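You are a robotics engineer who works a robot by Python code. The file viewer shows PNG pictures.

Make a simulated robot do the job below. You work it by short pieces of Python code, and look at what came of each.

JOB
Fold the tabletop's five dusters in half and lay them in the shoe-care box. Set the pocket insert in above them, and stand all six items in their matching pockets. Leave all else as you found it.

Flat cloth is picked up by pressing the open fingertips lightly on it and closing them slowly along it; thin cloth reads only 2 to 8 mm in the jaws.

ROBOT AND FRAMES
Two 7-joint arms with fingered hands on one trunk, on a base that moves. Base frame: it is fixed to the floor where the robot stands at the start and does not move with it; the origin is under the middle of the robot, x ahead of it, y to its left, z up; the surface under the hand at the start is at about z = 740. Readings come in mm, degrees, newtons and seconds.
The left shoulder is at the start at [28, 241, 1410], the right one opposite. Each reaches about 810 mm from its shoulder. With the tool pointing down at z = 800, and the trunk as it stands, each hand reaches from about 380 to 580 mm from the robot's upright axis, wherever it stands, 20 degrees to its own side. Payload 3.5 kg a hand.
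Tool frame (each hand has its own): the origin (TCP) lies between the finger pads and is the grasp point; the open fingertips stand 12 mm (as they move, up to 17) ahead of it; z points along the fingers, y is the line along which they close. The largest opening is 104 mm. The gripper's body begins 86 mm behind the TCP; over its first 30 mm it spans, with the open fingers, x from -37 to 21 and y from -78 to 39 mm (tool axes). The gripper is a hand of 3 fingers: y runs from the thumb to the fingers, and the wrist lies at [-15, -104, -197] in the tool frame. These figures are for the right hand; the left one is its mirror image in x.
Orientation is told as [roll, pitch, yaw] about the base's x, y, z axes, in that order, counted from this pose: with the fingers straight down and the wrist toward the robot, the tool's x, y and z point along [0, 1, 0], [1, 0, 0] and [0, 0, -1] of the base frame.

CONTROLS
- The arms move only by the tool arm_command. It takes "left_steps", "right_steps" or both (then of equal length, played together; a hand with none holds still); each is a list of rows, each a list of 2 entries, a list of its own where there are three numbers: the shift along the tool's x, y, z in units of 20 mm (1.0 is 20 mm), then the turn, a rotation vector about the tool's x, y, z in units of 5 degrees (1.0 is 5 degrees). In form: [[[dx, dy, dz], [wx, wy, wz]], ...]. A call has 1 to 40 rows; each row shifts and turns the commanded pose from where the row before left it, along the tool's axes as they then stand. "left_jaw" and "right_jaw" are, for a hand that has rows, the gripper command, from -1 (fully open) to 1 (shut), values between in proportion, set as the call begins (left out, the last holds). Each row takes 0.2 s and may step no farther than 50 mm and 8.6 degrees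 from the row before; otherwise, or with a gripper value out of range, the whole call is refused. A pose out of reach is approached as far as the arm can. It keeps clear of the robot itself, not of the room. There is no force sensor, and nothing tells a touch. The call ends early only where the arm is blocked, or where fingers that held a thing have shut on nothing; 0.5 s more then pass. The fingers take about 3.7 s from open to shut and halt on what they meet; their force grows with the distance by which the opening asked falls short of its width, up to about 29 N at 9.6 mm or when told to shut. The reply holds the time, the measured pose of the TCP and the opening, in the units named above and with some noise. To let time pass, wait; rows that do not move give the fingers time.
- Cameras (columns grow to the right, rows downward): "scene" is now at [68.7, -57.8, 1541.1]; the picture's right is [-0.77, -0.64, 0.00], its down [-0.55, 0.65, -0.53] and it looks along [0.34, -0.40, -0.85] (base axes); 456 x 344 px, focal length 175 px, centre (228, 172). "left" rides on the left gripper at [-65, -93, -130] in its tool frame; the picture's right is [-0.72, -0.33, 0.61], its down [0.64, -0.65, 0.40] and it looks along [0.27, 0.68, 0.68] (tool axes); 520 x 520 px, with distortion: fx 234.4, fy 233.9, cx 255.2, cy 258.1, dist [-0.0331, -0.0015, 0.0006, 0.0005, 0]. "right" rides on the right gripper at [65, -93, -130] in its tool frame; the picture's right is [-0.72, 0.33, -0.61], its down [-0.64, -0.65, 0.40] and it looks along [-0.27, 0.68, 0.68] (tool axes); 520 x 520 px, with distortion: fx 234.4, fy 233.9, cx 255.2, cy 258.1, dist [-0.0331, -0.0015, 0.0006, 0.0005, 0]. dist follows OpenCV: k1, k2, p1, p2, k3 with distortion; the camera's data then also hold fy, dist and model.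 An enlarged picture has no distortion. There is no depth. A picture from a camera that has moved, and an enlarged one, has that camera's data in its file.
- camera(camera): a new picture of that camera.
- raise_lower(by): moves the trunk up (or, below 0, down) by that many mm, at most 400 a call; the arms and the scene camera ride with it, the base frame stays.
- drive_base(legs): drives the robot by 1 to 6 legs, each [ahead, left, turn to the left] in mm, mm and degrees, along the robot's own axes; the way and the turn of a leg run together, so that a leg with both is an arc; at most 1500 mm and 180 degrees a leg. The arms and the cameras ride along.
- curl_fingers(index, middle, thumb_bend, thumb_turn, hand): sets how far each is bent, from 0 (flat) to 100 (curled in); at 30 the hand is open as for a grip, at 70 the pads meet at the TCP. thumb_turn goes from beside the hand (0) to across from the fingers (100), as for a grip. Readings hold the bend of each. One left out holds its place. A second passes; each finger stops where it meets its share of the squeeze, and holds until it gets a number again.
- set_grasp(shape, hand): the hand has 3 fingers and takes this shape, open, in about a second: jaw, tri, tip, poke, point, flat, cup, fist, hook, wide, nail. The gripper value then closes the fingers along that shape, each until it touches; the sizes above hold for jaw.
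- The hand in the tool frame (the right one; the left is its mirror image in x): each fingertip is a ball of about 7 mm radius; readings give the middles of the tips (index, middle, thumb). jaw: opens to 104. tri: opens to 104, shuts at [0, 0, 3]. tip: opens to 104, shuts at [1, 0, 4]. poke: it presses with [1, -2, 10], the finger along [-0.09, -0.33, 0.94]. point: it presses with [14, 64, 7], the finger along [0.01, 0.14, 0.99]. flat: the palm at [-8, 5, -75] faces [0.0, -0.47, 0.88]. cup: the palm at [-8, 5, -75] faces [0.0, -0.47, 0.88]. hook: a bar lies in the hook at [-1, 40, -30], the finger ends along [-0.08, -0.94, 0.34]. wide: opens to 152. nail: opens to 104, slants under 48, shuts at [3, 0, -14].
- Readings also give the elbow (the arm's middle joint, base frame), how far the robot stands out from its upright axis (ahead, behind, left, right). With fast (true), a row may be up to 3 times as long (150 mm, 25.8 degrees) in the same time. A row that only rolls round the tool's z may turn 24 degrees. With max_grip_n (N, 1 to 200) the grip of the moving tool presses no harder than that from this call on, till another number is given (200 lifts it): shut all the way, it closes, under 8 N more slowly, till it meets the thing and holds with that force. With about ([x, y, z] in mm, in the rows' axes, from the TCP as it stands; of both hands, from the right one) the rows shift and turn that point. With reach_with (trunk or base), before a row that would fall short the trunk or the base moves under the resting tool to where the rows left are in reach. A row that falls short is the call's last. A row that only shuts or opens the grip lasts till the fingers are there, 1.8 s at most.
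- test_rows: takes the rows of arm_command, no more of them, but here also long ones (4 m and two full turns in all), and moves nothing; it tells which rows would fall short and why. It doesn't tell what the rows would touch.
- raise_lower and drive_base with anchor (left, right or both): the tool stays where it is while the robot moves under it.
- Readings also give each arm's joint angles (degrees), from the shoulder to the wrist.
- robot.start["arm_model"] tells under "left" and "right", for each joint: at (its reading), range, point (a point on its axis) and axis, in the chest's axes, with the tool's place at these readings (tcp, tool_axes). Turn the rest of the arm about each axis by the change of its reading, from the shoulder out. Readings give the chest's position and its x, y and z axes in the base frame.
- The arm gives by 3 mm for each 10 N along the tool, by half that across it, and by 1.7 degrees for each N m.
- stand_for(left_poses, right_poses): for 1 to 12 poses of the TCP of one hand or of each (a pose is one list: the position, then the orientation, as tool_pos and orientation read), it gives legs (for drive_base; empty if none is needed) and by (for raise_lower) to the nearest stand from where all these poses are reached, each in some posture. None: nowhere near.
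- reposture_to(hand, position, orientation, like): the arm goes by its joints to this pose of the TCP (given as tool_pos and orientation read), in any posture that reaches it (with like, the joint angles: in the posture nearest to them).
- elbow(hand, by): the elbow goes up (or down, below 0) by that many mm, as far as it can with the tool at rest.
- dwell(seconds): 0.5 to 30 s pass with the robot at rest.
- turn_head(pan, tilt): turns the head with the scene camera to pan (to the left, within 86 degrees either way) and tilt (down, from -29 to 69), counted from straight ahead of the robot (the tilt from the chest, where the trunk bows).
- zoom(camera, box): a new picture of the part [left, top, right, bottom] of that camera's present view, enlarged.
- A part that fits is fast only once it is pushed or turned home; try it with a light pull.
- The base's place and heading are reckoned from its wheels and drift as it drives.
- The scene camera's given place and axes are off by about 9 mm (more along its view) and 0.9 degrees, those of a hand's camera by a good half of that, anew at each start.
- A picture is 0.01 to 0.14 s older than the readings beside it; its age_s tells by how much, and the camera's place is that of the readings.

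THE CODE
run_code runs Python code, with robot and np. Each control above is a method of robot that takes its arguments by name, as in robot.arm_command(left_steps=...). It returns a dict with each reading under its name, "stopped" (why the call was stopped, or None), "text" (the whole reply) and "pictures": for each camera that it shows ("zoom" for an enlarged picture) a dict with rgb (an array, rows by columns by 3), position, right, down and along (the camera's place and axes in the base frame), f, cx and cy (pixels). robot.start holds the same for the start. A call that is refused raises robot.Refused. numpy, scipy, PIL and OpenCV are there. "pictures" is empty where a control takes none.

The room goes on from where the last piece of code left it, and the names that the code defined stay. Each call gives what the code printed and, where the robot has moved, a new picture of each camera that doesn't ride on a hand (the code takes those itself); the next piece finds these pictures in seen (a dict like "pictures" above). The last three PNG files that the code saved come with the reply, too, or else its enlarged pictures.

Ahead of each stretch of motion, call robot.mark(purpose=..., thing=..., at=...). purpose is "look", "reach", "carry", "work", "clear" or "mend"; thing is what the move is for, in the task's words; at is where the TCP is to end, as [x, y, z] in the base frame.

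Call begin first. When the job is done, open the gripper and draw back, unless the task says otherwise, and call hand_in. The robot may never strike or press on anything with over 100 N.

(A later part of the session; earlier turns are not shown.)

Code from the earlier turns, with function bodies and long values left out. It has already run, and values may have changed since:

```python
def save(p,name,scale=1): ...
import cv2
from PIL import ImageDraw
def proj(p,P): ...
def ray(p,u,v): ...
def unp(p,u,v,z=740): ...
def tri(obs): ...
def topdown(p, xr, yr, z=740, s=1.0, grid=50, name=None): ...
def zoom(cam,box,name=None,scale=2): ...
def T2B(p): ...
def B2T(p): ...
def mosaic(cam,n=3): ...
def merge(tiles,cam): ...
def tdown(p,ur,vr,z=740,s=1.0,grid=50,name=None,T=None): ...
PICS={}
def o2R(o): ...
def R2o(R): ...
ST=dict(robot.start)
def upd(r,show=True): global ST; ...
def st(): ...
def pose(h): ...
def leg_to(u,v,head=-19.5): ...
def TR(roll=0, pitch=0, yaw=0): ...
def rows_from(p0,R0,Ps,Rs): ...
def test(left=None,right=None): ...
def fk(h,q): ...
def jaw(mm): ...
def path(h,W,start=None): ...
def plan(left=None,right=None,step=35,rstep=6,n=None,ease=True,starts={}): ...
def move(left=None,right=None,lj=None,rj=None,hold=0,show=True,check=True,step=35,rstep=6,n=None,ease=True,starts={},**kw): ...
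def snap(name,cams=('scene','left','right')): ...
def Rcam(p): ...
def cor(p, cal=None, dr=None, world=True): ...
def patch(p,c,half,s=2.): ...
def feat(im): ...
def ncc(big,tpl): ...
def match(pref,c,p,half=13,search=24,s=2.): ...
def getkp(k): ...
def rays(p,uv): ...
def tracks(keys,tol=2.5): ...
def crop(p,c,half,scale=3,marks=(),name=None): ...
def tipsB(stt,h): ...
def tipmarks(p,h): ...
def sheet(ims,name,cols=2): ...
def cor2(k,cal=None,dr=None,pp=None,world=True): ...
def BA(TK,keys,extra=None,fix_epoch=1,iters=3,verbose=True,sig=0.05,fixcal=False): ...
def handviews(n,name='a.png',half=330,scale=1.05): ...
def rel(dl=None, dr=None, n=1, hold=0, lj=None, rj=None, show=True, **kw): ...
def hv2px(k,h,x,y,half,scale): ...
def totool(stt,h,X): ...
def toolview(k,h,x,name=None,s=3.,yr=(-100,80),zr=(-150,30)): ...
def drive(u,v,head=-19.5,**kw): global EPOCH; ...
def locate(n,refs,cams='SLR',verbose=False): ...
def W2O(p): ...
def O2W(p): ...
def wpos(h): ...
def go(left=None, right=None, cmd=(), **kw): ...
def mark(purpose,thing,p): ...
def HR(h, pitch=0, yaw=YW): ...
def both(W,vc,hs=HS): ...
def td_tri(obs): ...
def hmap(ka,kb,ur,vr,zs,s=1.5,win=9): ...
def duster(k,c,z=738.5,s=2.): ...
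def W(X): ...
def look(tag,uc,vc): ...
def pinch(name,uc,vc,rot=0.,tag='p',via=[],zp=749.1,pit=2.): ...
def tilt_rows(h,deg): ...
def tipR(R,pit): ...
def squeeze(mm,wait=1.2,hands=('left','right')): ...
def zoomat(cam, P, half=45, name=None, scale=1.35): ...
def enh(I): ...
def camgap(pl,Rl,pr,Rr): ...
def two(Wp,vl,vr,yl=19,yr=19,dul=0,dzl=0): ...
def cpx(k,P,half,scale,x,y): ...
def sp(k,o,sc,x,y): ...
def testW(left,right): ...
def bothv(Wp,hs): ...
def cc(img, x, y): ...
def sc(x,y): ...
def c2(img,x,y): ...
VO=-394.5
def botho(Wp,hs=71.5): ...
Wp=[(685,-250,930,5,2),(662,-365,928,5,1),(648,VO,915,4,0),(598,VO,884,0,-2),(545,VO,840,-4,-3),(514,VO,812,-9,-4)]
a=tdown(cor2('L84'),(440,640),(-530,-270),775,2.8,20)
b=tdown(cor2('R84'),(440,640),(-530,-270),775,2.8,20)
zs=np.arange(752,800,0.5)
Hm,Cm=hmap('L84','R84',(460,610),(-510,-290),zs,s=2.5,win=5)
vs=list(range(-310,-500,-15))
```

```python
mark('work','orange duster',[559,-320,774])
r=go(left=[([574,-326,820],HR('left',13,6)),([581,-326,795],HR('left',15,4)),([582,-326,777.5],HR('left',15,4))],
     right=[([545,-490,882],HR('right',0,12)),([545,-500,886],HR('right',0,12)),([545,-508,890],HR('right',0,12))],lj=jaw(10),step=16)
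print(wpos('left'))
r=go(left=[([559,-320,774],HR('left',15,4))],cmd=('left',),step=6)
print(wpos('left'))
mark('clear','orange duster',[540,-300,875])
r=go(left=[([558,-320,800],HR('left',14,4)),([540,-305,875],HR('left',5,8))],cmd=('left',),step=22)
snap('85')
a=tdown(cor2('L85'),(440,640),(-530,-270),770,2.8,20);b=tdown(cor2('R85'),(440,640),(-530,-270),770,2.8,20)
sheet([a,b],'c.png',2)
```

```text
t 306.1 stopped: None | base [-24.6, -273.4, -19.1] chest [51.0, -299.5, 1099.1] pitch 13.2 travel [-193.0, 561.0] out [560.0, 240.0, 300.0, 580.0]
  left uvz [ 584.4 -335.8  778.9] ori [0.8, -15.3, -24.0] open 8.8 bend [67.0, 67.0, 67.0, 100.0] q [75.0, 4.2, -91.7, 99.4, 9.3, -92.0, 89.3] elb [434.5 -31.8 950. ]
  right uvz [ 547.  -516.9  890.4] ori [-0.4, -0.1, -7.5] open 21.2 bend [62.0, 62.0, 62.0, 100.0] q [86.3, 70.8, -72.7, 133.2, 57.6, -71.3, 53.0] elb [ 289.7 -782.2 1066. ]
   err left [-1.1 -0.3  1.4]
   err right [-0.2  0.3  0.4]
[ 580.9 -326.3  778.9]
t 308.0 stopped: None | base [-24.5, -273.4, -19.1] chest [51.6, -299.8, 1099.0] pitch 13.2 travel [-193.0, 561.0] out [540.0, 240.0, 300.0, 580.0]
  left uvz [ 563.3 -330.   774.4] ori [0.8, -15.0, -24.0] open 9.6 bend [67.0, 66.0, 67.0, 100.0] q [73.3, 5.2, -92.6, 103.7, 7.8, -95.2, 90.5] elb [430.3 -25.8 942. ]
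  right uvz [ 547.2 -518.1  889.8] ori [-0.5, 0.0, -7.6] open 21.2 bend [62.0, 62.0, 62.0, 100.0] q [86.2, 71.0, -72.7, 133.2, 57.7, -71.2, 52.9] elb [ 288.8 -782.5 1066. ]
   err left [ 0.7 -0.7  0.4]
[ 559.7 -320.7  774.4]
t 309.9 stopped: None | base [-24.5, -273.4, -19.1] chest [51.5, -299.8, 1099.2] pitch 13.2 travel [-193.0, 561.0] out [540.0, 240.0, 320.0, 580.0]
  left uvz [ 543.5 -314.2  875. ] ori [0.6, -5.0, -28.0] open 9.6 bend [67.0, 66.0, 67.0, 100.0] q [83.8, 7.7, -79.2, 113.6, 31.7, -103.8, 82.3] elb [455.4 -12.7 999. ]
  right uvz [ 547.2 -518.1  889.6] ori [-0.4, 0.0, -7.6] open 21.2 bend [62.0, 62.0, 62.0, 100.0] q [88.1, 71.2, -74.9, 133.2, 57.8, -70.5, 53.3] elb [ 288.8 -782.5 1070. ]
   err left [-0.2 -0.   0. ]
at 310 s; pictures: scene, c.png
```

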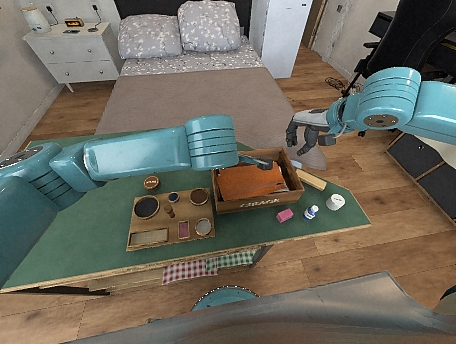

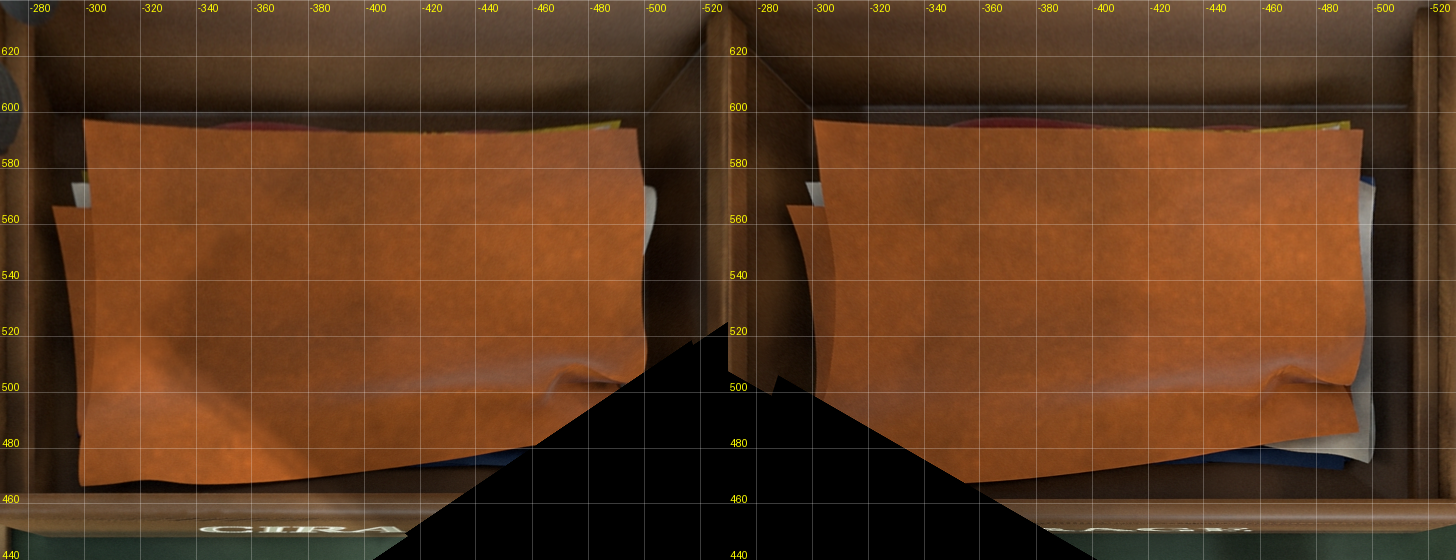

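```python
mark('mend','orange duster',[559,-320,770])
r=go(left=[([574,-326,820],HR('left',14,4)),([582,-326,792],HR('left',16,4)),([583,-326,769],HR('left',16,4))],cmd=('left',),step=18)
print(wpos('left'))
r=go(left=[([559,-321,769.5],HR('left',16,4))],cmd=('left',),step=5)
print(wpos('left'))
snap('86',('left','right'))
a=tdown(cor2('L86'),(440,640),(-530,-270),765,2.8,20);b=tdown(cor2('R86'),(440,640),(-530,-270),765,2.8,20)
sheet([a,b],'c.png',2)
```

```text
t 312.1 stopped: None | base [-24.5, -273.4, -19.1] chest [50.9, -299.7, 1099.2] pitch 13.2 travel [-193.0, 561.0] out [560.0, 240.0, 300.0, 580.0]
  left uvz [ 584.6 -337.3  771. ] ori [1.1, -16.5, -24.2] open 8.8 bend [67.0, 67.0, 66.0, 100.0] q [75.8, 3.8, -94.6, 98.5, 8.5, -91.0, 91.8] elb [436.1 -33.3 953. ]
  right uvz [ 546.7 -518.1  890. ] ori [-0.5, -0.1, -7.6] open 21.2 bend [62.0, 62.0, 62.0, 100.0] q [88.1, 71.2, -74.8, 133.2, 57.8, -70.6, 53.3] elb [ 288.8 -782.5 1070. ]
   err left [-1.9 -1.8  2. ]
[ 581.1 -327.8  771. ]
t 313.9 stopped: None | base [-24.5, -273.4, -19.1] chest [51.4, -299.7, 1099.1] pitch 13.2 travel [-193.0, 561.0] out [540.0, 240.0, 300.0, 580.0]
  left uvz [ 564.1 -331.3  771. ] ori [1.0, -16.2, -24.0] open 11.2 bend [67.0, 66.0, 65.0, 100.0] q [74.5, 4.7, -95.0, 103.1, 7.5, -94.8, 92.7] elb [432.6 -29.3 947. ]
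  right uvz [ 547.2 -518.   889.8] ori [-0.5, 0.0, -7.6] open 21.2 bend [62.0, 62.0, 62.0, 100.0] q [88.1, 71.2, -74.8, 133.2, 57.8, -70.6, 53.3] elb [ 288.8 -782.5 1070. ]
   err left [ 1.5 -1.   1.5]
[ 560.5 -322.   771. ]
at 314 s; pictures: scene, c.png
```

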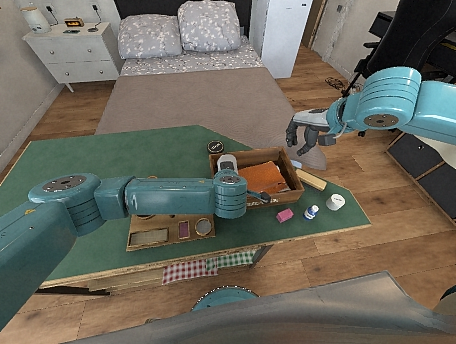

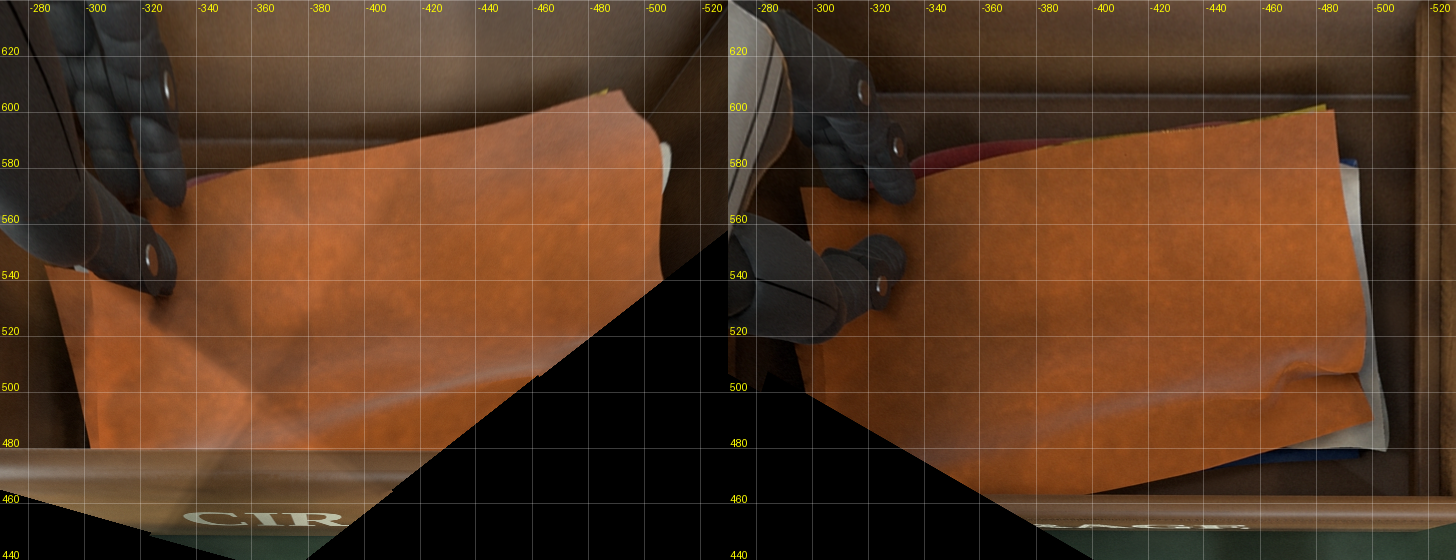

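```python
mark('mend','orange duster',[582,-326,770])
r=go(left=[([582,-326,769.3],HR('left',16,4))],cmd=('left',),step=6)
print(wpos('left'))
mark('clear','orange duster',[540,-270,880])
r=go(left=[([578,-326,800],HR('left',15,4)),([555,-310,850],HR('left',8,6)),([540,-290,880],HR('left',5,8))],cmd=('left',),step=22)
snap('87')
a=tdown(cor2('L87'),(440,640),(-530,-270),770,2.8,20);b=tdown(cor2('R87'),(440,640),(-530,-270),770,2.8,20)
sheet([a,b],'c.png',2)
tdown(cor2('S87'),(370,670),(-560,0),810,2.5,50,name='b.png')
```

```text
t 315.4 stopped: None | base [-24.6, -273.4, -19.1] chest [51.0, -299.5, 1099.5] pitch 13.2 travel [-193.0, 561.0] out [560.0, 240.0, 300.0, 580.0]
  left uvz [ 584.6 -336.   770.8] ori [1.0, -16.1, -24.1] open 10.0 bend [67.0, 67.0, 66.0, 100.0] q [75.9, 3.9, -94.6, 98.5, 9.0, -91.0, 91.9] elb [436.1 -33.3 954. ]
  right uvz [ 546.9 -518.   889.9] ori [-0.5, 0.0, -7.6] open 21.2 bend [62.0, 62.0, 62.0, 100.0] q [88.1, 71.2, -74.9, 133.2, 57.7, -70.5, 53.3] elb [ 288.8 -782.5 1070. ]
   err left [-0.9 -0.6  1.5]
[ 581.1 -326.6  770.8]
t 317.4 stopped: None | base [-24.5, -273.4, -19.1] chest [51.1, -299.5, 1100.0] pitch 13.2 travel [-193.0, 561.0] out [540.0, 240.0, 330.0, 580.0]
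  left uvz [ 543.8 -299.4  880.2] ori [0.6, -5.1, -28.0] open 11.2 bend [67.0, 66.0, 65.0, 100.0] q [85.6, 10.7, -79.8, 116.2, 33.9, -103.0, 83.4] elb [ 457.     3.8 1009. ]
  right uvz [ 547.2 -518.   890.1] ori [-0.5, -0.1, -7.6] open 21.2 bend [62.0, 62.0, 62.0, 100.0] q [88.0, 71.2, -74.9, 133.1, 57.7, -70.4, 53.3] elb [ 288.8 -782.5 1070. ]
   err left [ 0.1 -0.3  0.2]
at 317 s; pictures: scene, c.png, b.png
```

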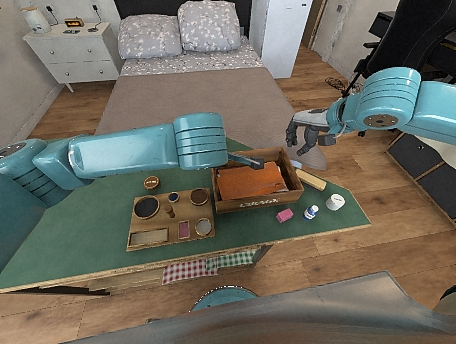

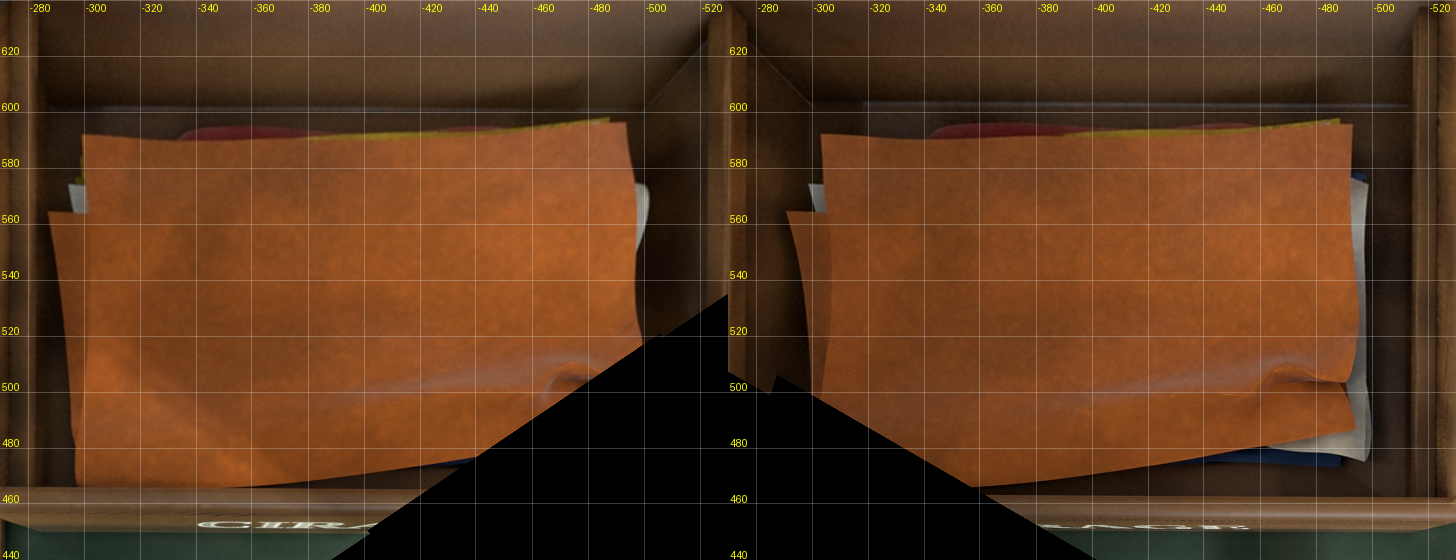

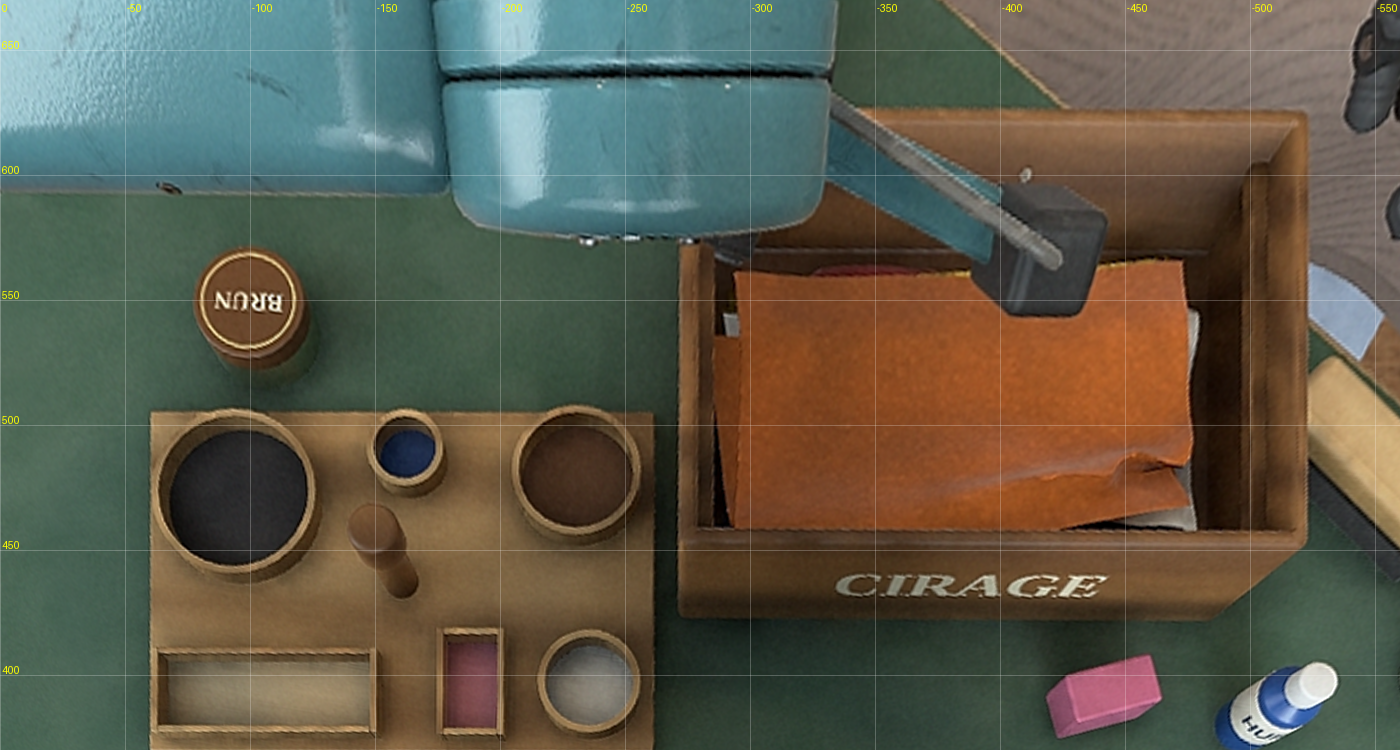

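```python
ims=[]
K=[470,-144,770]
cands=[]
for k in PICS:
    try:
        q=cor2(k)
    except Exception as e: continue
    c=proj(q,T2B(K))[0];H,Wd=q['rgb'].shape[:2]
    if np.all(np.isfinite(c)) and 30<c[0]<Wd-30 and 30<c[1]<H-30:
        d=np.linalg.norm(T2B(K)-q['position']);P=B2T(q['position'])
        if q['rgb'][int(c[1]),int(c[0])].sum()>20 and (T2B(K)-q['position'])@q['along']>0: cands.append((round(d/q['f'],3),k,np.round(P).tolist()))
cands.sort();print(cands[:40])
q,im=zoomat('scene',[470,-144,765],half=38,scale=2.2);PICS['Zk']=q;im.save('a.png');print(q['rgb'].shape,q['f'])
```

```text
[(np.float64(0.379), 'R5', [376.0, 59.0, 881.0]), (np.float64(0.38), 'R4', [375.0, 59.0, 883.0]), (np.float64(0.441), 'L72', [417.0, -378.0, 934.0]), (np.float64(0.449), 'L83', [428.0, -370.0, 956.0]), (np.float64(0.467), 'L87', [429.0, -345.0, 1001.0]), (np.float64(0.472), 'R2', [374.0, 65.0, 980.0]), (np.float64(0.473), 'R3', [374.0, 65.0, 981.0]), (np.float64(0.476), 'L85', [429.0, -359.0, 995.0]), (np.float64(0.502), 'L32', [417.0, -375.0, 1002.0]), (np.float64(0.516), 'R0', [325.0, -255.0, 1058.0]), (np.float64(0.53), 'L10', [369.0, -372.0, 1016.0]), (np.float64(0.556), 'R1', [272.0, -258.0, 1058.0]), (np.float64(0.563), 'R6', [394.0, 56.0, 1074.0]), (np.float64(0.589), 'L29', [309.0, -362.0, 1049.0]), (np.float64(0.601), 'L1', [242.0, -12.0, 1066.0]), (np.float64(0.614), 'L57', [584.0, 228.0, 883.0]), (np.float64(0.615), 'L56', [584.0, 229.0, 883.0]), (np.float64(0.616), 'L0', [213.0, -34.0, 1066.0]), (np.float64(0.624), 'L7', [317.0, -379.0, 1072.0]), (np.float64(0.679), 'R7', [315.0, -436.0, 1073.0]), (np.float64(0.807), 'S75', [246.0, -266.0, 1233.0]), (np.float64(0.807), 'S78', [246.0, -266.0, 1233.0]), (np.float64(0.807), 'S81', [246.0, -266.0, 1233.0]), (np.float64(0.807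), 'S84', [246.0, -266.0, 1232.0]), (np.float64(0.807), 'S85', [246.0, -266.0, 1233.0]), (np.float64(0.808), 'S70', [246.0, -266.0, 1233.0]), (np.float64(0.808), 'S71', [246.0, -266.0, 1233.0]), (np.float64(0.808), 'S72', [246.0, -266.0, 1233.0]), (np.float64(0.808), 'S74', [246.0, -266.0, 1233.0]), (np.float64(0.808), 'S76', [246.0, -266.0, 1233.0]), (np.float64(0.808), 'S77', [246.0, -266.0, 1233.0]), (np.float64(0.808), 'S80', [246.0, -266.0, 1233.0]), (np.float64(0.808), 'S83', [246.0, -266.0, 1233.0]), (np.float64(0.809), 'S73', [246.0, -266.0, 1234.0]), (np.float64(0.809), 'S82', [246.0, -266.0, 1234.0]), (np.float64(0.809), 'S87', [246.0, -266.0, 1234.0]), (np.float64(0.864), 'S59', [236.0, 81.0, 1233.0]), (np.float64(0.864), 'S61', [236.0, 81.0, 1233.0]), (np.float64(0.864), 'S62', [236.0, 81.0, 1233.0]), (np.float64(0.865), 'S33', [235.0, 81.0, 1234.0])]
(344, 456, 3) 1048.9
at 317 s; pictures: a.png
```

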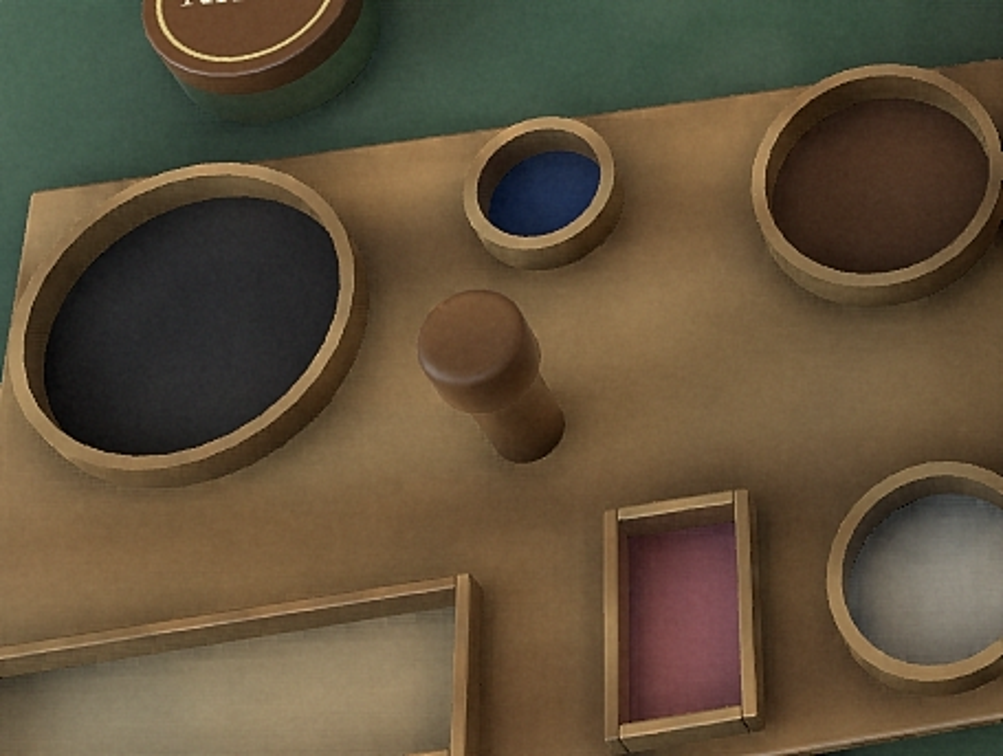

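```python
ims=[]
for k in('R5','R2','R0','L87','L57','L1'):
    q=cor2(k);c=proj(q,T2B([470,-144,765]))[0];d=np.linalg.norm(T2B(K)-q['position'])/q['f']
    half=int(110/d);im,o=crop(PICS[k],c,half,230/half);ims.append(im.resize((460,460)))
sheet(ims,'a.png',3)
ims=[tdown(cor2(k),(380,560),(-275,-15),740,2.6,20) for k in('R0','R2','S87','L1')]
sheet(ims,'b.png',2)
```

```text
at 317 s; pictures: a.png, b.png
```

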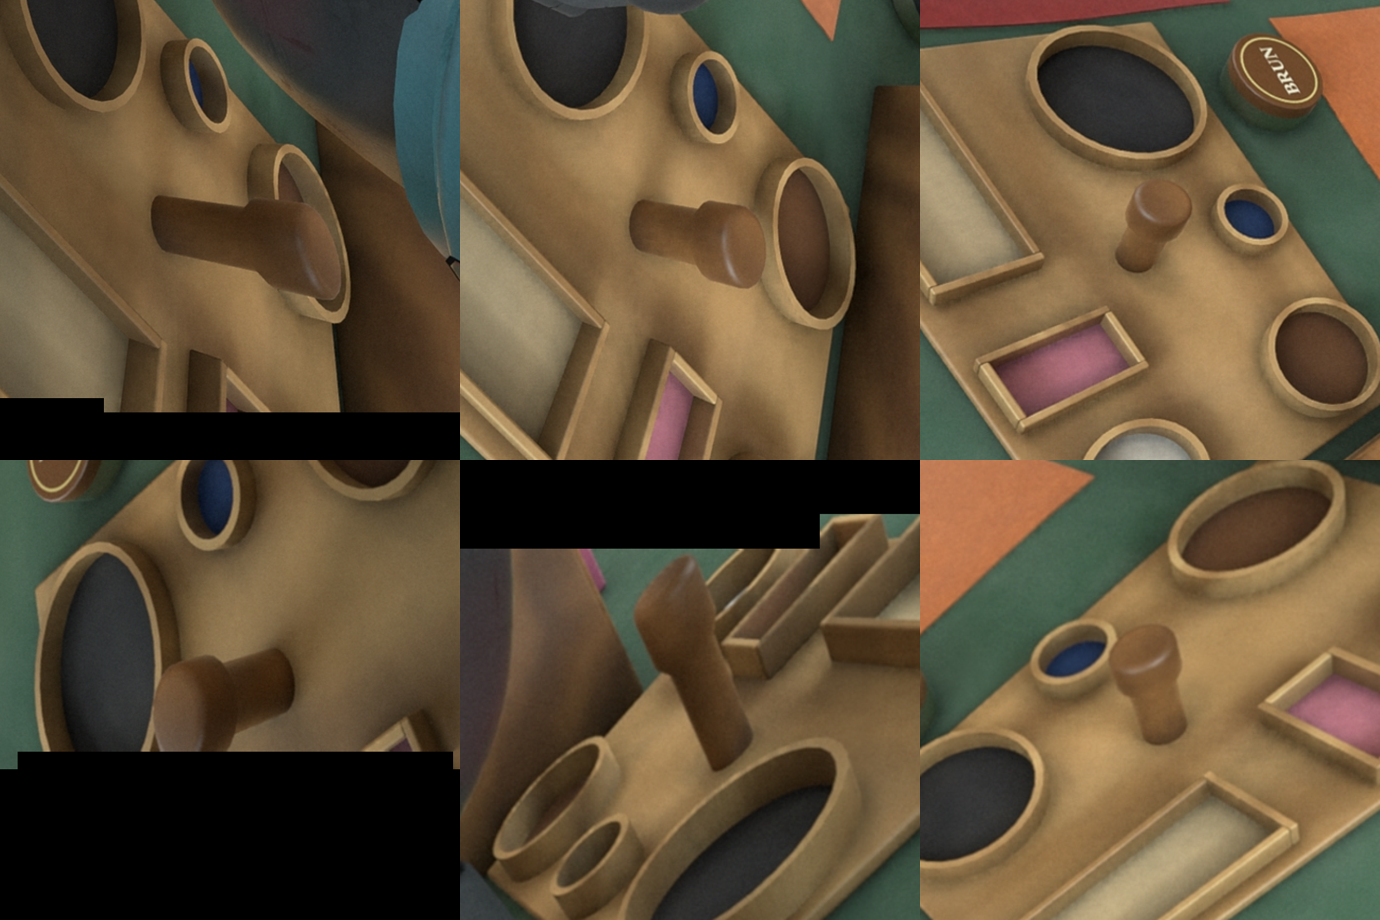

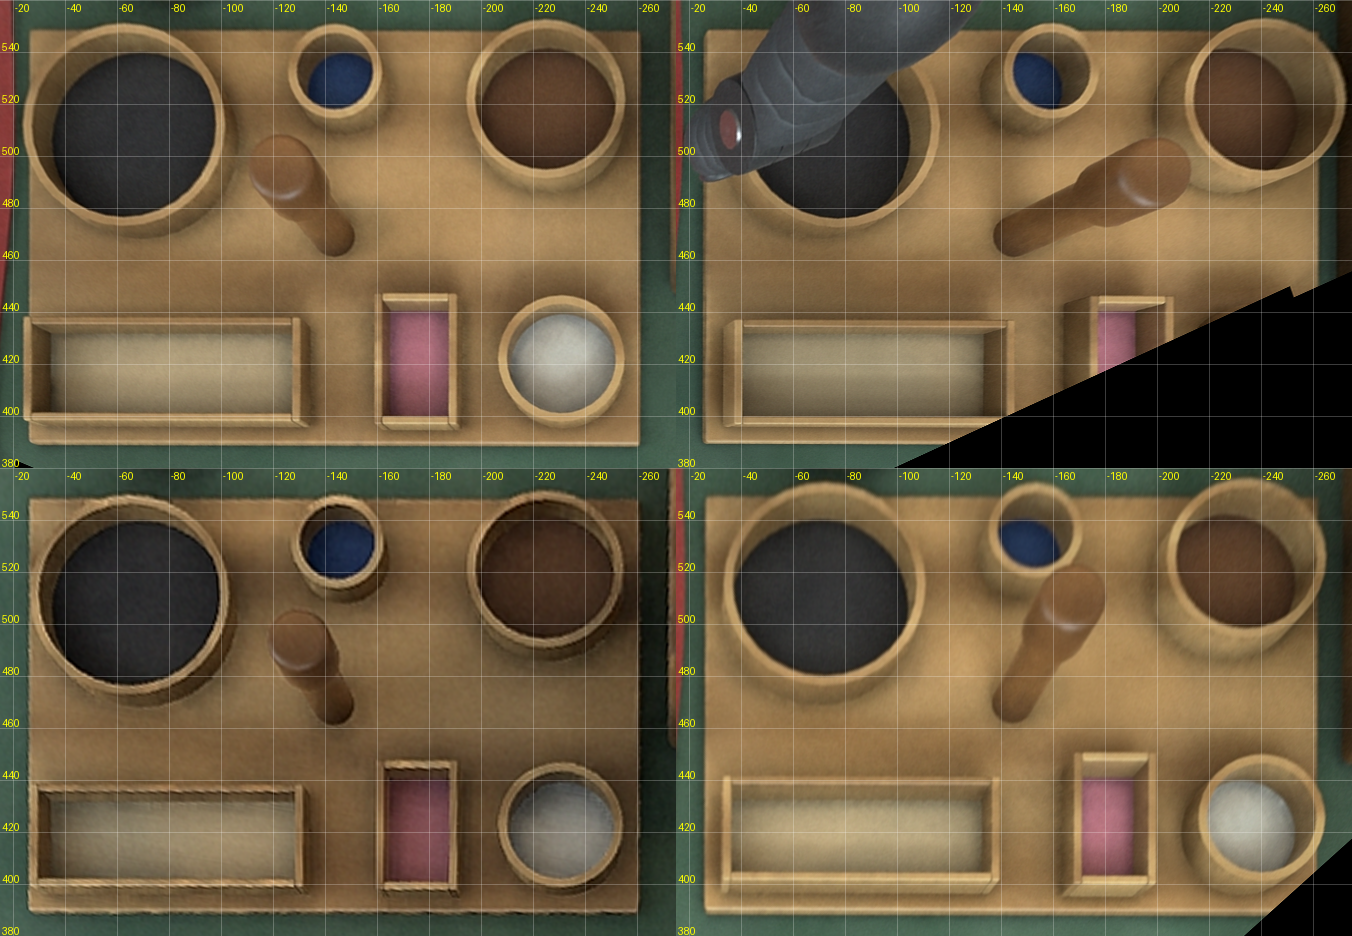

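```python
from scipy.ndimage import map_coordinates
from scipy.optimize import least_squares
_G={}
def gimg(k):
    if k not in _G: _G[k]=cv2.GaussianBlur(np.asarray(PICS[k]['rgb']).astype(np.float32),(0,0),0.8)
    return _G[k]
def samp(k,uv):
    g=gimg(k);return np.stack([map_coordinates(g[...,c],[uv[...,1],uv[...,0]],order=1,mode='constant',cval=np.nan) for c in range(3)],-1)
def efit(fun,x0,views,sr=(2.5,1.5,1.0,0.8),pol=None,prior=None,verbose=True,minq=3):
    # fun(x,cam position in table axes)->(points Nx3, outward normals Nx3) in world table axes
    x=np.array(x0,float);Q={k:cor2(k) for k in views};C={k:B2T(Q[k]['position']) for k in views}
    for s in sr:
        obs=[]
        for k in views:
            P,N=fun(x,C[k]);a=proj(Q[k],T2B(P));b=proj(Q[k],T2B(P+0.5*N));d=(b-a)/0.5
            ts=np.linspace(-s-.3,s+.3,41);I=samp(k,a[:,None,:]+ts[None,:,None]*d[:,None,:])
            D=np.gradient(I,axis=1)/(ts[1]-ts[0])/np.maximum(np.linalg.norm(d,axis=1),1e-3)[:,None,None]
            M=np.linalg.norm(D,axis=2) if pol is None else (D@np.array(pol,float))
            M=np.nan_to_num(M,nan=-1e3);j=M.argmax(1);m=M.max(1);ok=(j>1)&(j<39)&(m>minq)&np.isfinite(a).all(1)&(np.nanmin(I.sum(2),axis=1)>3)
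            e=a+ts[j][:,None]*d
            tg=proj(Q[k],T2B(P+0.5*np.cross(N,[0,0,1.]) if np.abs(N[:,2]).max()<0.5 else P+[.5,0,0]))-a
            n2=np.stack([-tg[:,1],tg[:,0]],1);n2/=np.linalg.norm(n2,axis=1,keepdims=True)+1e-9
            sc_=np.linalg.norm(T2B(P)-Q[k]['position'],axis=1)/Q[k]['f']
            obs.append((k,ok,e,n2,sc_))
        def f(y):
            o=[(((proj(Q[k],T2B(fun(y,C[k])[0]))-e)*n2).sum(1)*sc_)[ok] for k,ok,e,n2,sc_ in obs]
            if prior is not None: o.append((y-np.array(x0))/np.array(prior)*0.3)
            return np.nan_to_num(np.concatenate(o))
        x=least_squares(f,x,loss='cauchy',f_scale=0.3).x
    if verbose: print(np.round(x,1).tolist(),'med %.2f'%np.median(np.abs(f(x))),{k:int(ok.sum()) for k,ok,*_ in obs})
    return x
TH=np.linspace(0,2*np.pi,90,endpoint=False)
def circ(x,c=None,th=TH):
    N=np.stack([np.cos(th),np.sin(th),0*th],1);return np.array([x[0],x[1],x[2]])+x[3]*N,N
def rect(x,c=None,n=24,m=0.88):
    u,v,z,a,b,t=x[:6];t=np.radians(t);e1=np.array([np.cos(t),np.sin(t),0]);e2=np.array([-np.sin(t),np.cos(t),0]);s=np.linspace(-m,m,n)[:,None];c0=np.array([u,v,z])
    P=np.concatenate([c0+a/2*e1+s*b/2*e2,c0-a/2*e1+s*b/2*e2,c0+b/2*e2+s*a/2*e1,c0-b/2*e2+s*a/2*e1]);N=np.repeat([e1,-e1,e2,-e2],n,0)
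    return P,N
def overlay(k,curves,P0,half_mm,size=460):
    q=cor2(k);c=proj(q,T2B(P0))[0];d=np.linalg.norm(T2B(P0)-q['position'])/q['f'];half=int(half_mm/d)
    im,o=crop(PICS[k],c,half,size/2/half);sc_=im.size[0]/2/half;D=ImageDraw.Draw(im)
    for P in curves:
        for p in proj(q,T2B(P)):
            if np.isfinite(p).all(): x,y=(p[0]-o[0]+.5)*sc_,(p[1]-o[1]+.5)*sc_;D.ellipse([x-.8,y-.8,x+.8,y+.8],fill=(0,255,255))
    return im.resize((size,size))
VI=['R0','R1','R2','S87','L1','L87','S70']
INS={}
for nm,x0 in(('black',[505,-70.5,754,33]),('blue',[524,-148,754,13.5]),('brown',[514,-225,754,26]),('white',[418.5,-230,754,20])):
    print(nm,end=' ');INS[nm]=efit(circ,x0,VI,pol=[.6,.5,.3] if nm!='white' else None)
for nm,x0 in(('brush',[415,-83.5,754,32,97,0]),('pink',[418,-178,754,43,22,0])):
    print(nm,end=' ');INS[nm]=efit(rect,x0,VI,sr=(1.5,1.2,1,.8))
print('plate',end=' ');INS['plate']=efit(rect,[469.5,-143.5,741,158,234,0],VI,pol=[-.9,-.3,0],sr=(2,1.5,1,.8))
cur=[circ(INS[n])[0] for n in('black','blue','brown','white')]+[rect(INS[n])[0] for n in('brush','pink','plate')]
sheet([overlay(k,cur,[470,-144,750],135,690) for k in('R0','R2','S87','L1')],'a.png')
```

```text
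black code122:19: RuntimeWarning: All-NaN slice encountered
  M=np.nan_to_num(M,nan=-1e3);j=M.argmax(1);m=M.max(1);ok=(j>1)&(j<39)&(m>minq)&np.isfinite(a).all(1)&(np.nanmin(I.sum(2),axis=1)>3)
[504.9, -70.0, 752.2, 34.0] med 0.18 {'R0': 90, 'R1': 90, 'R2': 50, 'S87': 89, 'L1': 90, 'L87': 65, 'S70': 89}
blue [524.7, -148.1, 752.2, 14.0] med 0.16 {'R0': 90, 'R1': 90, 'R2': 90, 'S87': 89, 'L1': 90, 'L87': 90, 'S70': 90}
brown [514.5, -226.1, 752.2, 26.1] med 0.16 {'R0': 90, 'R1': 90, 'R2': 89, 'S87': 87, 'L1': 89, 'L87': 90, 'S70': 87}
white [418.5, -231.8, 752.0, 20.2] med 0.16 {'R0': 90, 'R1': 90, 'R2': 0, 'S87': 87, 'L1': 90, 'L87': 45, 'S70': 88}
brush [414.6, -83.8, 751.6, 33.0, 96.7, -0.2] med 0.17 {'R0': 96, 'R1': 80, 'R2': 96, 'S87': 95, 'L1': 96, 'L87': 0, 'S70': 94}
pink [418.4, -177.7, 751.7, 42.8, 24.8, -0.2] med 0.14 {'R0': 96, 'R1': 96, 'R2': 45, 'S87': 95, 'L1': 96, 'L87': 7, 'S70': 96}
plate [468.4, -143.7, 740.1, 159.5, 235.0, -0.1] med 0.29 {'R0': 80, 'R1': 71, 'R2': 48, 'S87': 87, 'L1': 74, 'L87': 34, 'S70': 90}
at 317 s; pictures: a.png
```

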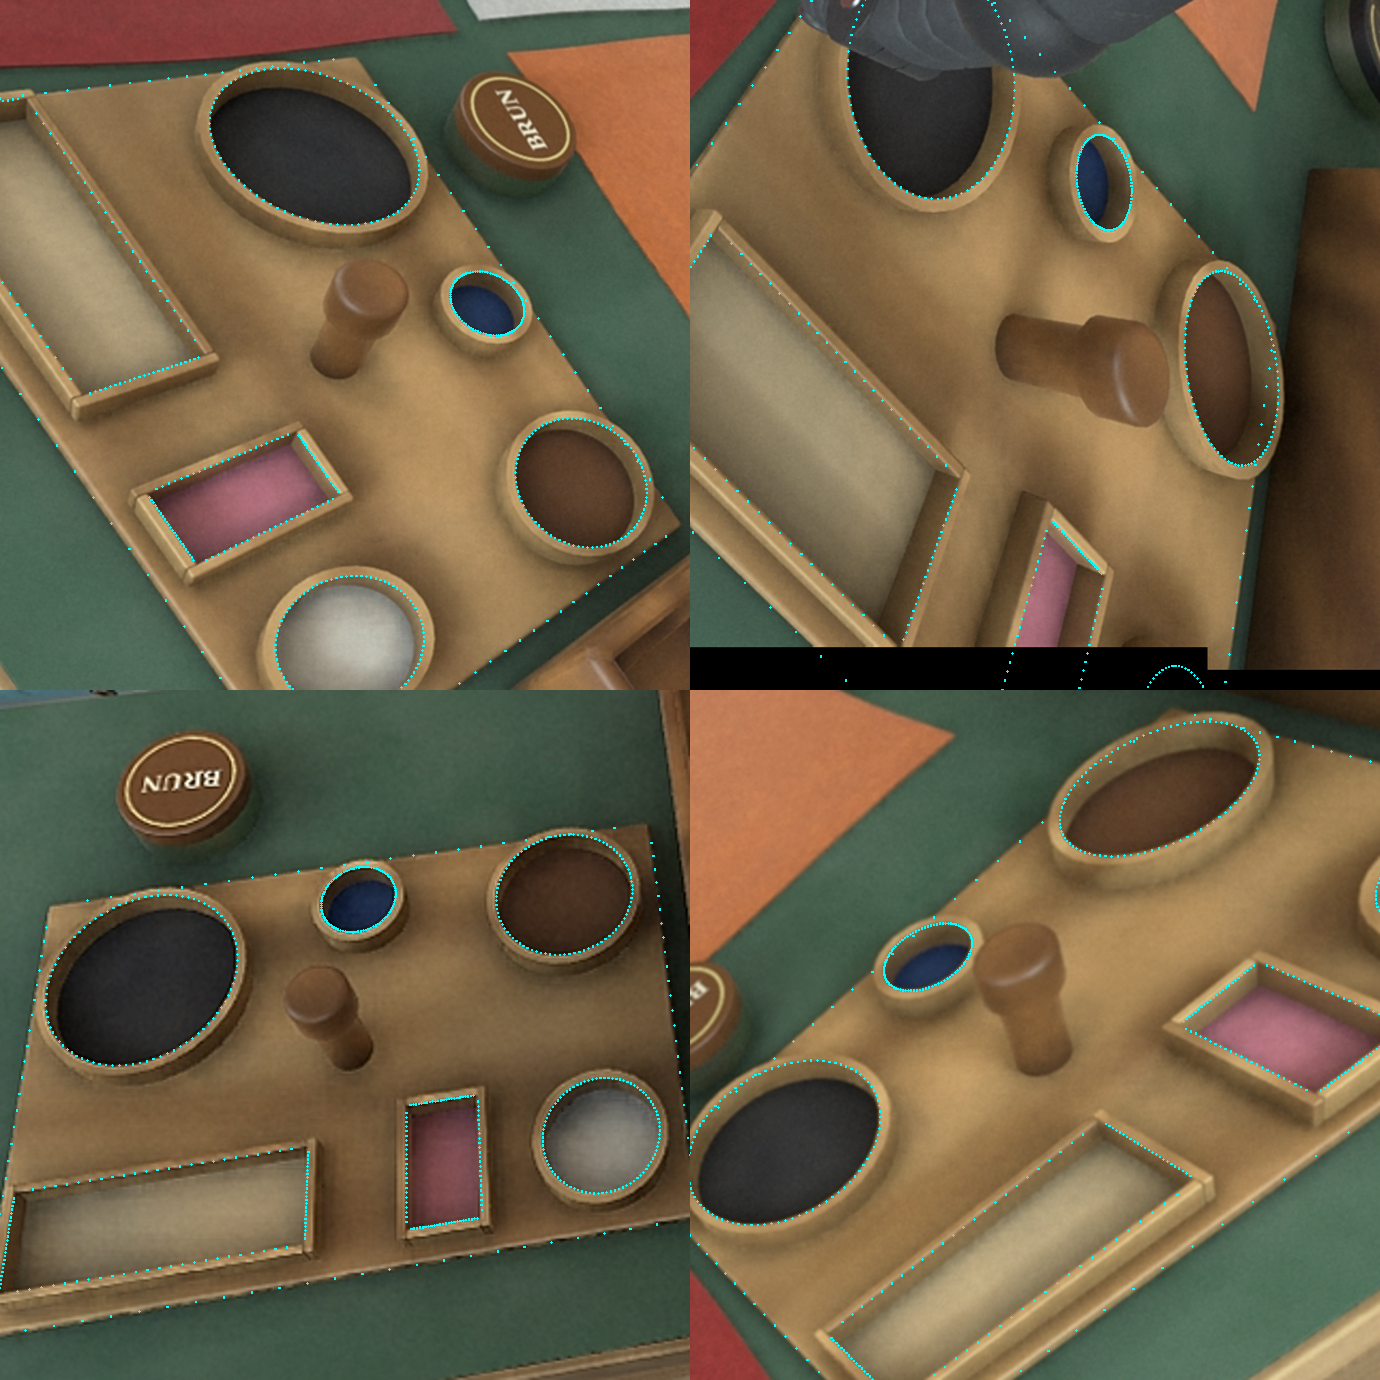

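```python
print(td_tri([('R0',497,-123,740),('R2',494,-200,740),('S87',494,-128.5,740),('L1',511,-167.5,740)]))
def cylsil(u,v,r,z0,z1,c,n=14):
    d=np.array([c[0]-u,c[1]-v]);L=np.linalg.norm(d);a0=np.arctan2(d[1],d[0]);da=np.arccos(r/L);P=[];N=[]
    for s in(1,-1):
        nn=np.array([np.cos(a0+s*da),np.sin(a0+s*da),0])
        for z in np.linspace(z0,z1,n): P.append(np.array([u,v,z])+r*nn);N.append(nn)
    return np.array(P),np.array(N)
def farcirc(u,v,z,r,c,half=70,n=30,near=False):
    a0=np.arctan2(v-c[1],u-c[0])+(np.pi if near else 0);return circ([u,v,z,r],th=a0+np.radians(np.linspace(-half,half,n)))
cur=[circ([469.3,-143.6,z,r])[0] for z,r in((740.5,7.5),(772,7.5),(772,10),(787,10))]
sheet([overlay(k,cur,[470,-144,765],45,460) for k in('R0','R2','R5','Zk','L57','L87')],'a.png',3)
VB_=['S87','L87','R87','L85','R85']
BOX=efit(rect,[538.5,-398,810,175,250,0],['S87','L87','R87'],sr=(2,1.5,1))
ims=[tdown(cor2(k),(435,645),(-540,-255),810,2.4,20) for k in('S87','L87','R87','S74')]
sheet(ims,'b.png',2)
```

```text
(array([ 468.7, -143.4,  791.1]), array([1. , 0.4, 0.8, 0.3]))
[541.1, -399.0, 807.5, 175.5, 252.8, -0.5] med 0.28 {'S87': 82, 'L87': 66, 'R87': 78}
at 317 s; pictures: a.png, b.png
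```

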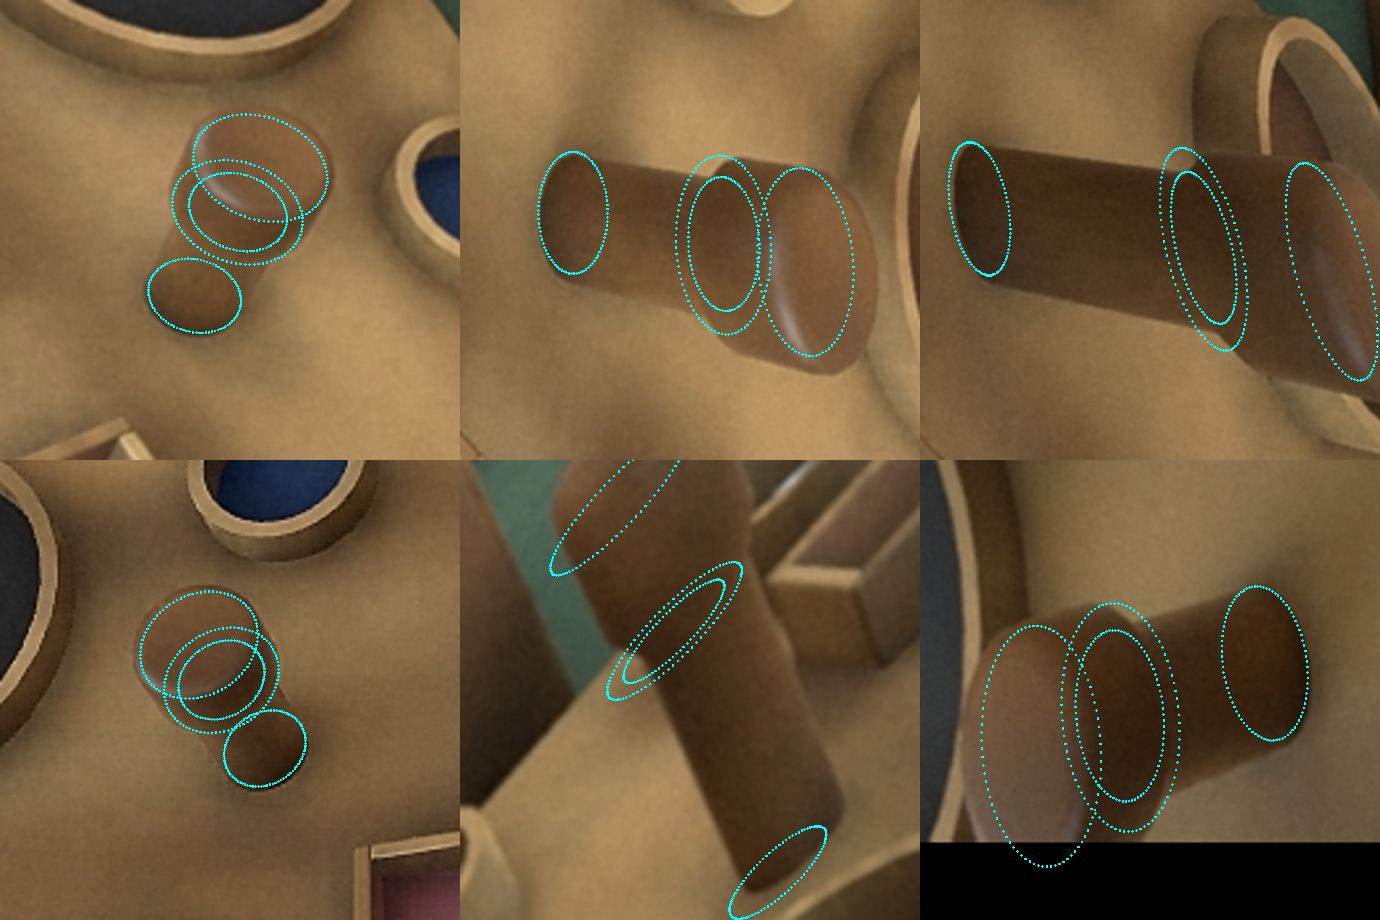

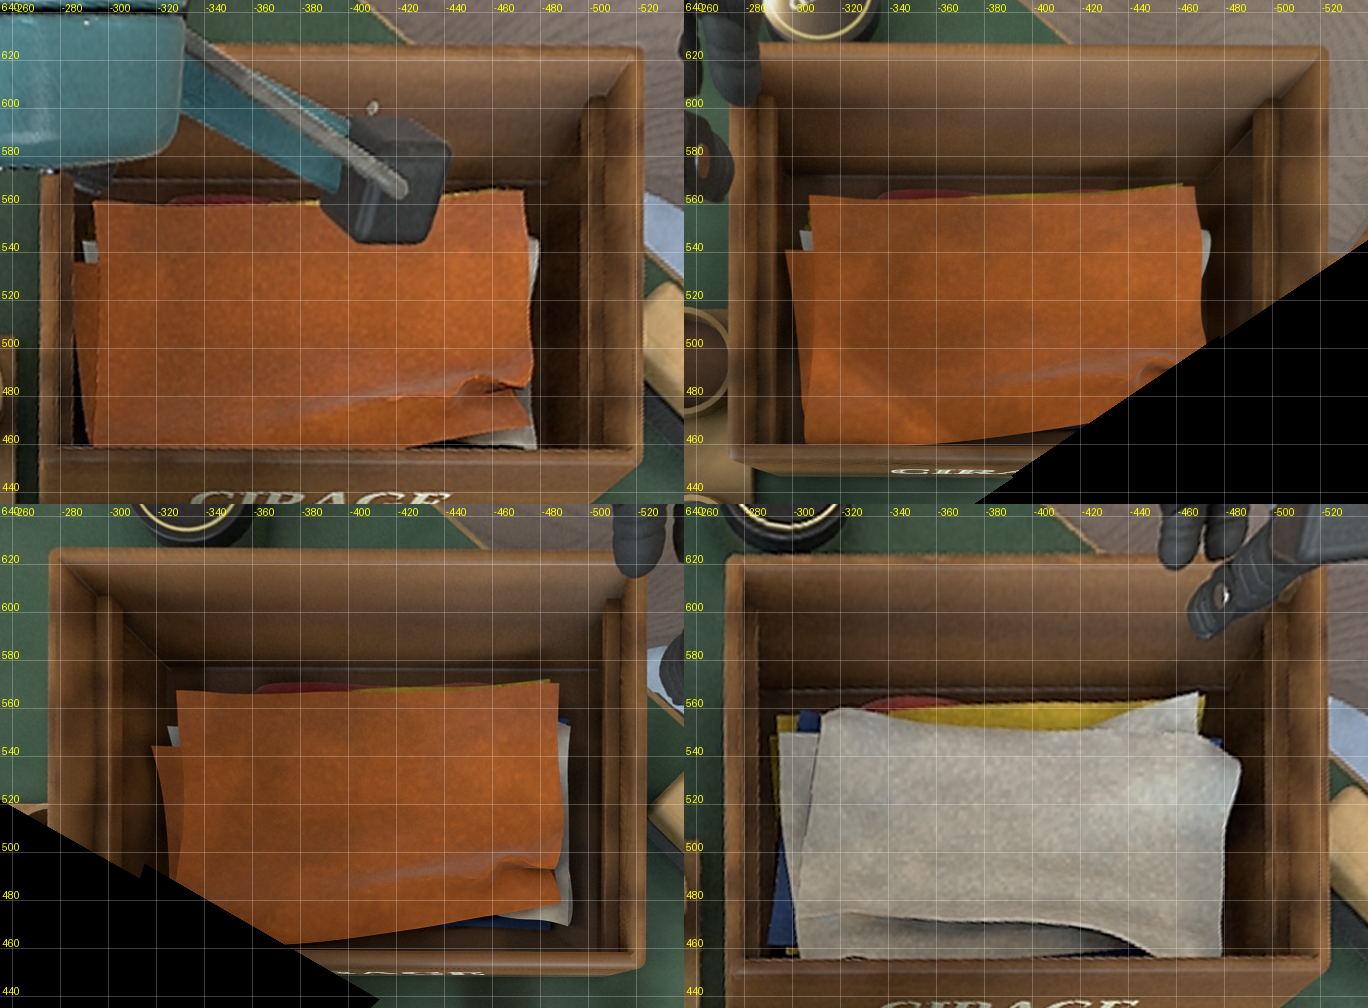

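```python
def lineV(v0,v1,rot=-0.3,n=40):
    def f(x,c=None):
        s=np.linspace(v0,v1,n);t=np.radians(x[2] if len(x)>2 else rot)
        return np.stack([x[0]-(s+398.5)*t,s,0*s+x[1]],1),np.tile([1.,0,0],(n,1))
    return f
def lineU(u0,u1,rot=-0.3,n=40):
    def f(x,c=None):
        s=np.linspace(u0,u1,n);t=np.radians(x[2] if len(x)>2 else rot)
        return np.stack([s,x[0]+(s-540)*t,0*s+x[1]],1),np.tile([0,1.,0],(n,1))
    return f
V3=['S87','L87','R87']
print('far outer rim');a1=efit(lineV(-500,-340),[627.5,808,0],V3,sr=(3,2,1,1))
print('near inner rim');a2=efit(lineV(-500,-300),[459.5,808,0],V3,sr=(3,2,1,1))
print('far floor');a3=efit(lineV(-500,-320),[621,745,0],V3,sr=(4,3,2,2),minq=1)
print('near foot');a4=efit(lineV(-500,-300),[453,737,0],['S87'],sr=(3,2,1,1),prior=[10,.01,5])
ims=[]
for k,P in(('R87',[612,-283,795]),('L87',[612,-513,795]),('S87',[612,-513,795]),('L87',[462,-283,795]),('R87',[462,-513,795]),('S87',[462,-283,795])):
    box=[rect([540.3,-398.7,809,163,240,-0.3],m=1,n=80)[0],rect([540.3,-398.7,809,175,252,-0.3],m=1,n=80)[0],rect([540.3,-398.7,790,163,224,-0.3],m=1,n=80)[0]]
    ims.append(overlay(k,box,P,45,460))
sheet(ims,'a.png',3)
```

```text
far outer rim
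numpy/_core/fromnumeric.py:3860: RuntimeWarning: Mean of empty slice.
  return _methods._mean(a, axis=axis, dtype=dtype,
numpy/_core/_methods.py:144: RuntimeWarning: invalid value encountered in scalar divide
  ret = ret.dtype.type(ret / rcount)
[-54.1, 1570.9, -1.0] med nan {'S87': 0, 'L87': 0, 'R87': 0}
near inner rim
[459.5, 806.5, -0.4] med 0.22 {'S87': 38, 'L87': 22, 'R87': 24}
far floor
[30.3, 1514.2, -4.6] med nan {'S87': 0, 'L87': 0, 'R87': 0}
near foot
[452.6, 737.0, -0.3] med 0.13 {'S87': 40}
at 317 s; pictures: a.png
```

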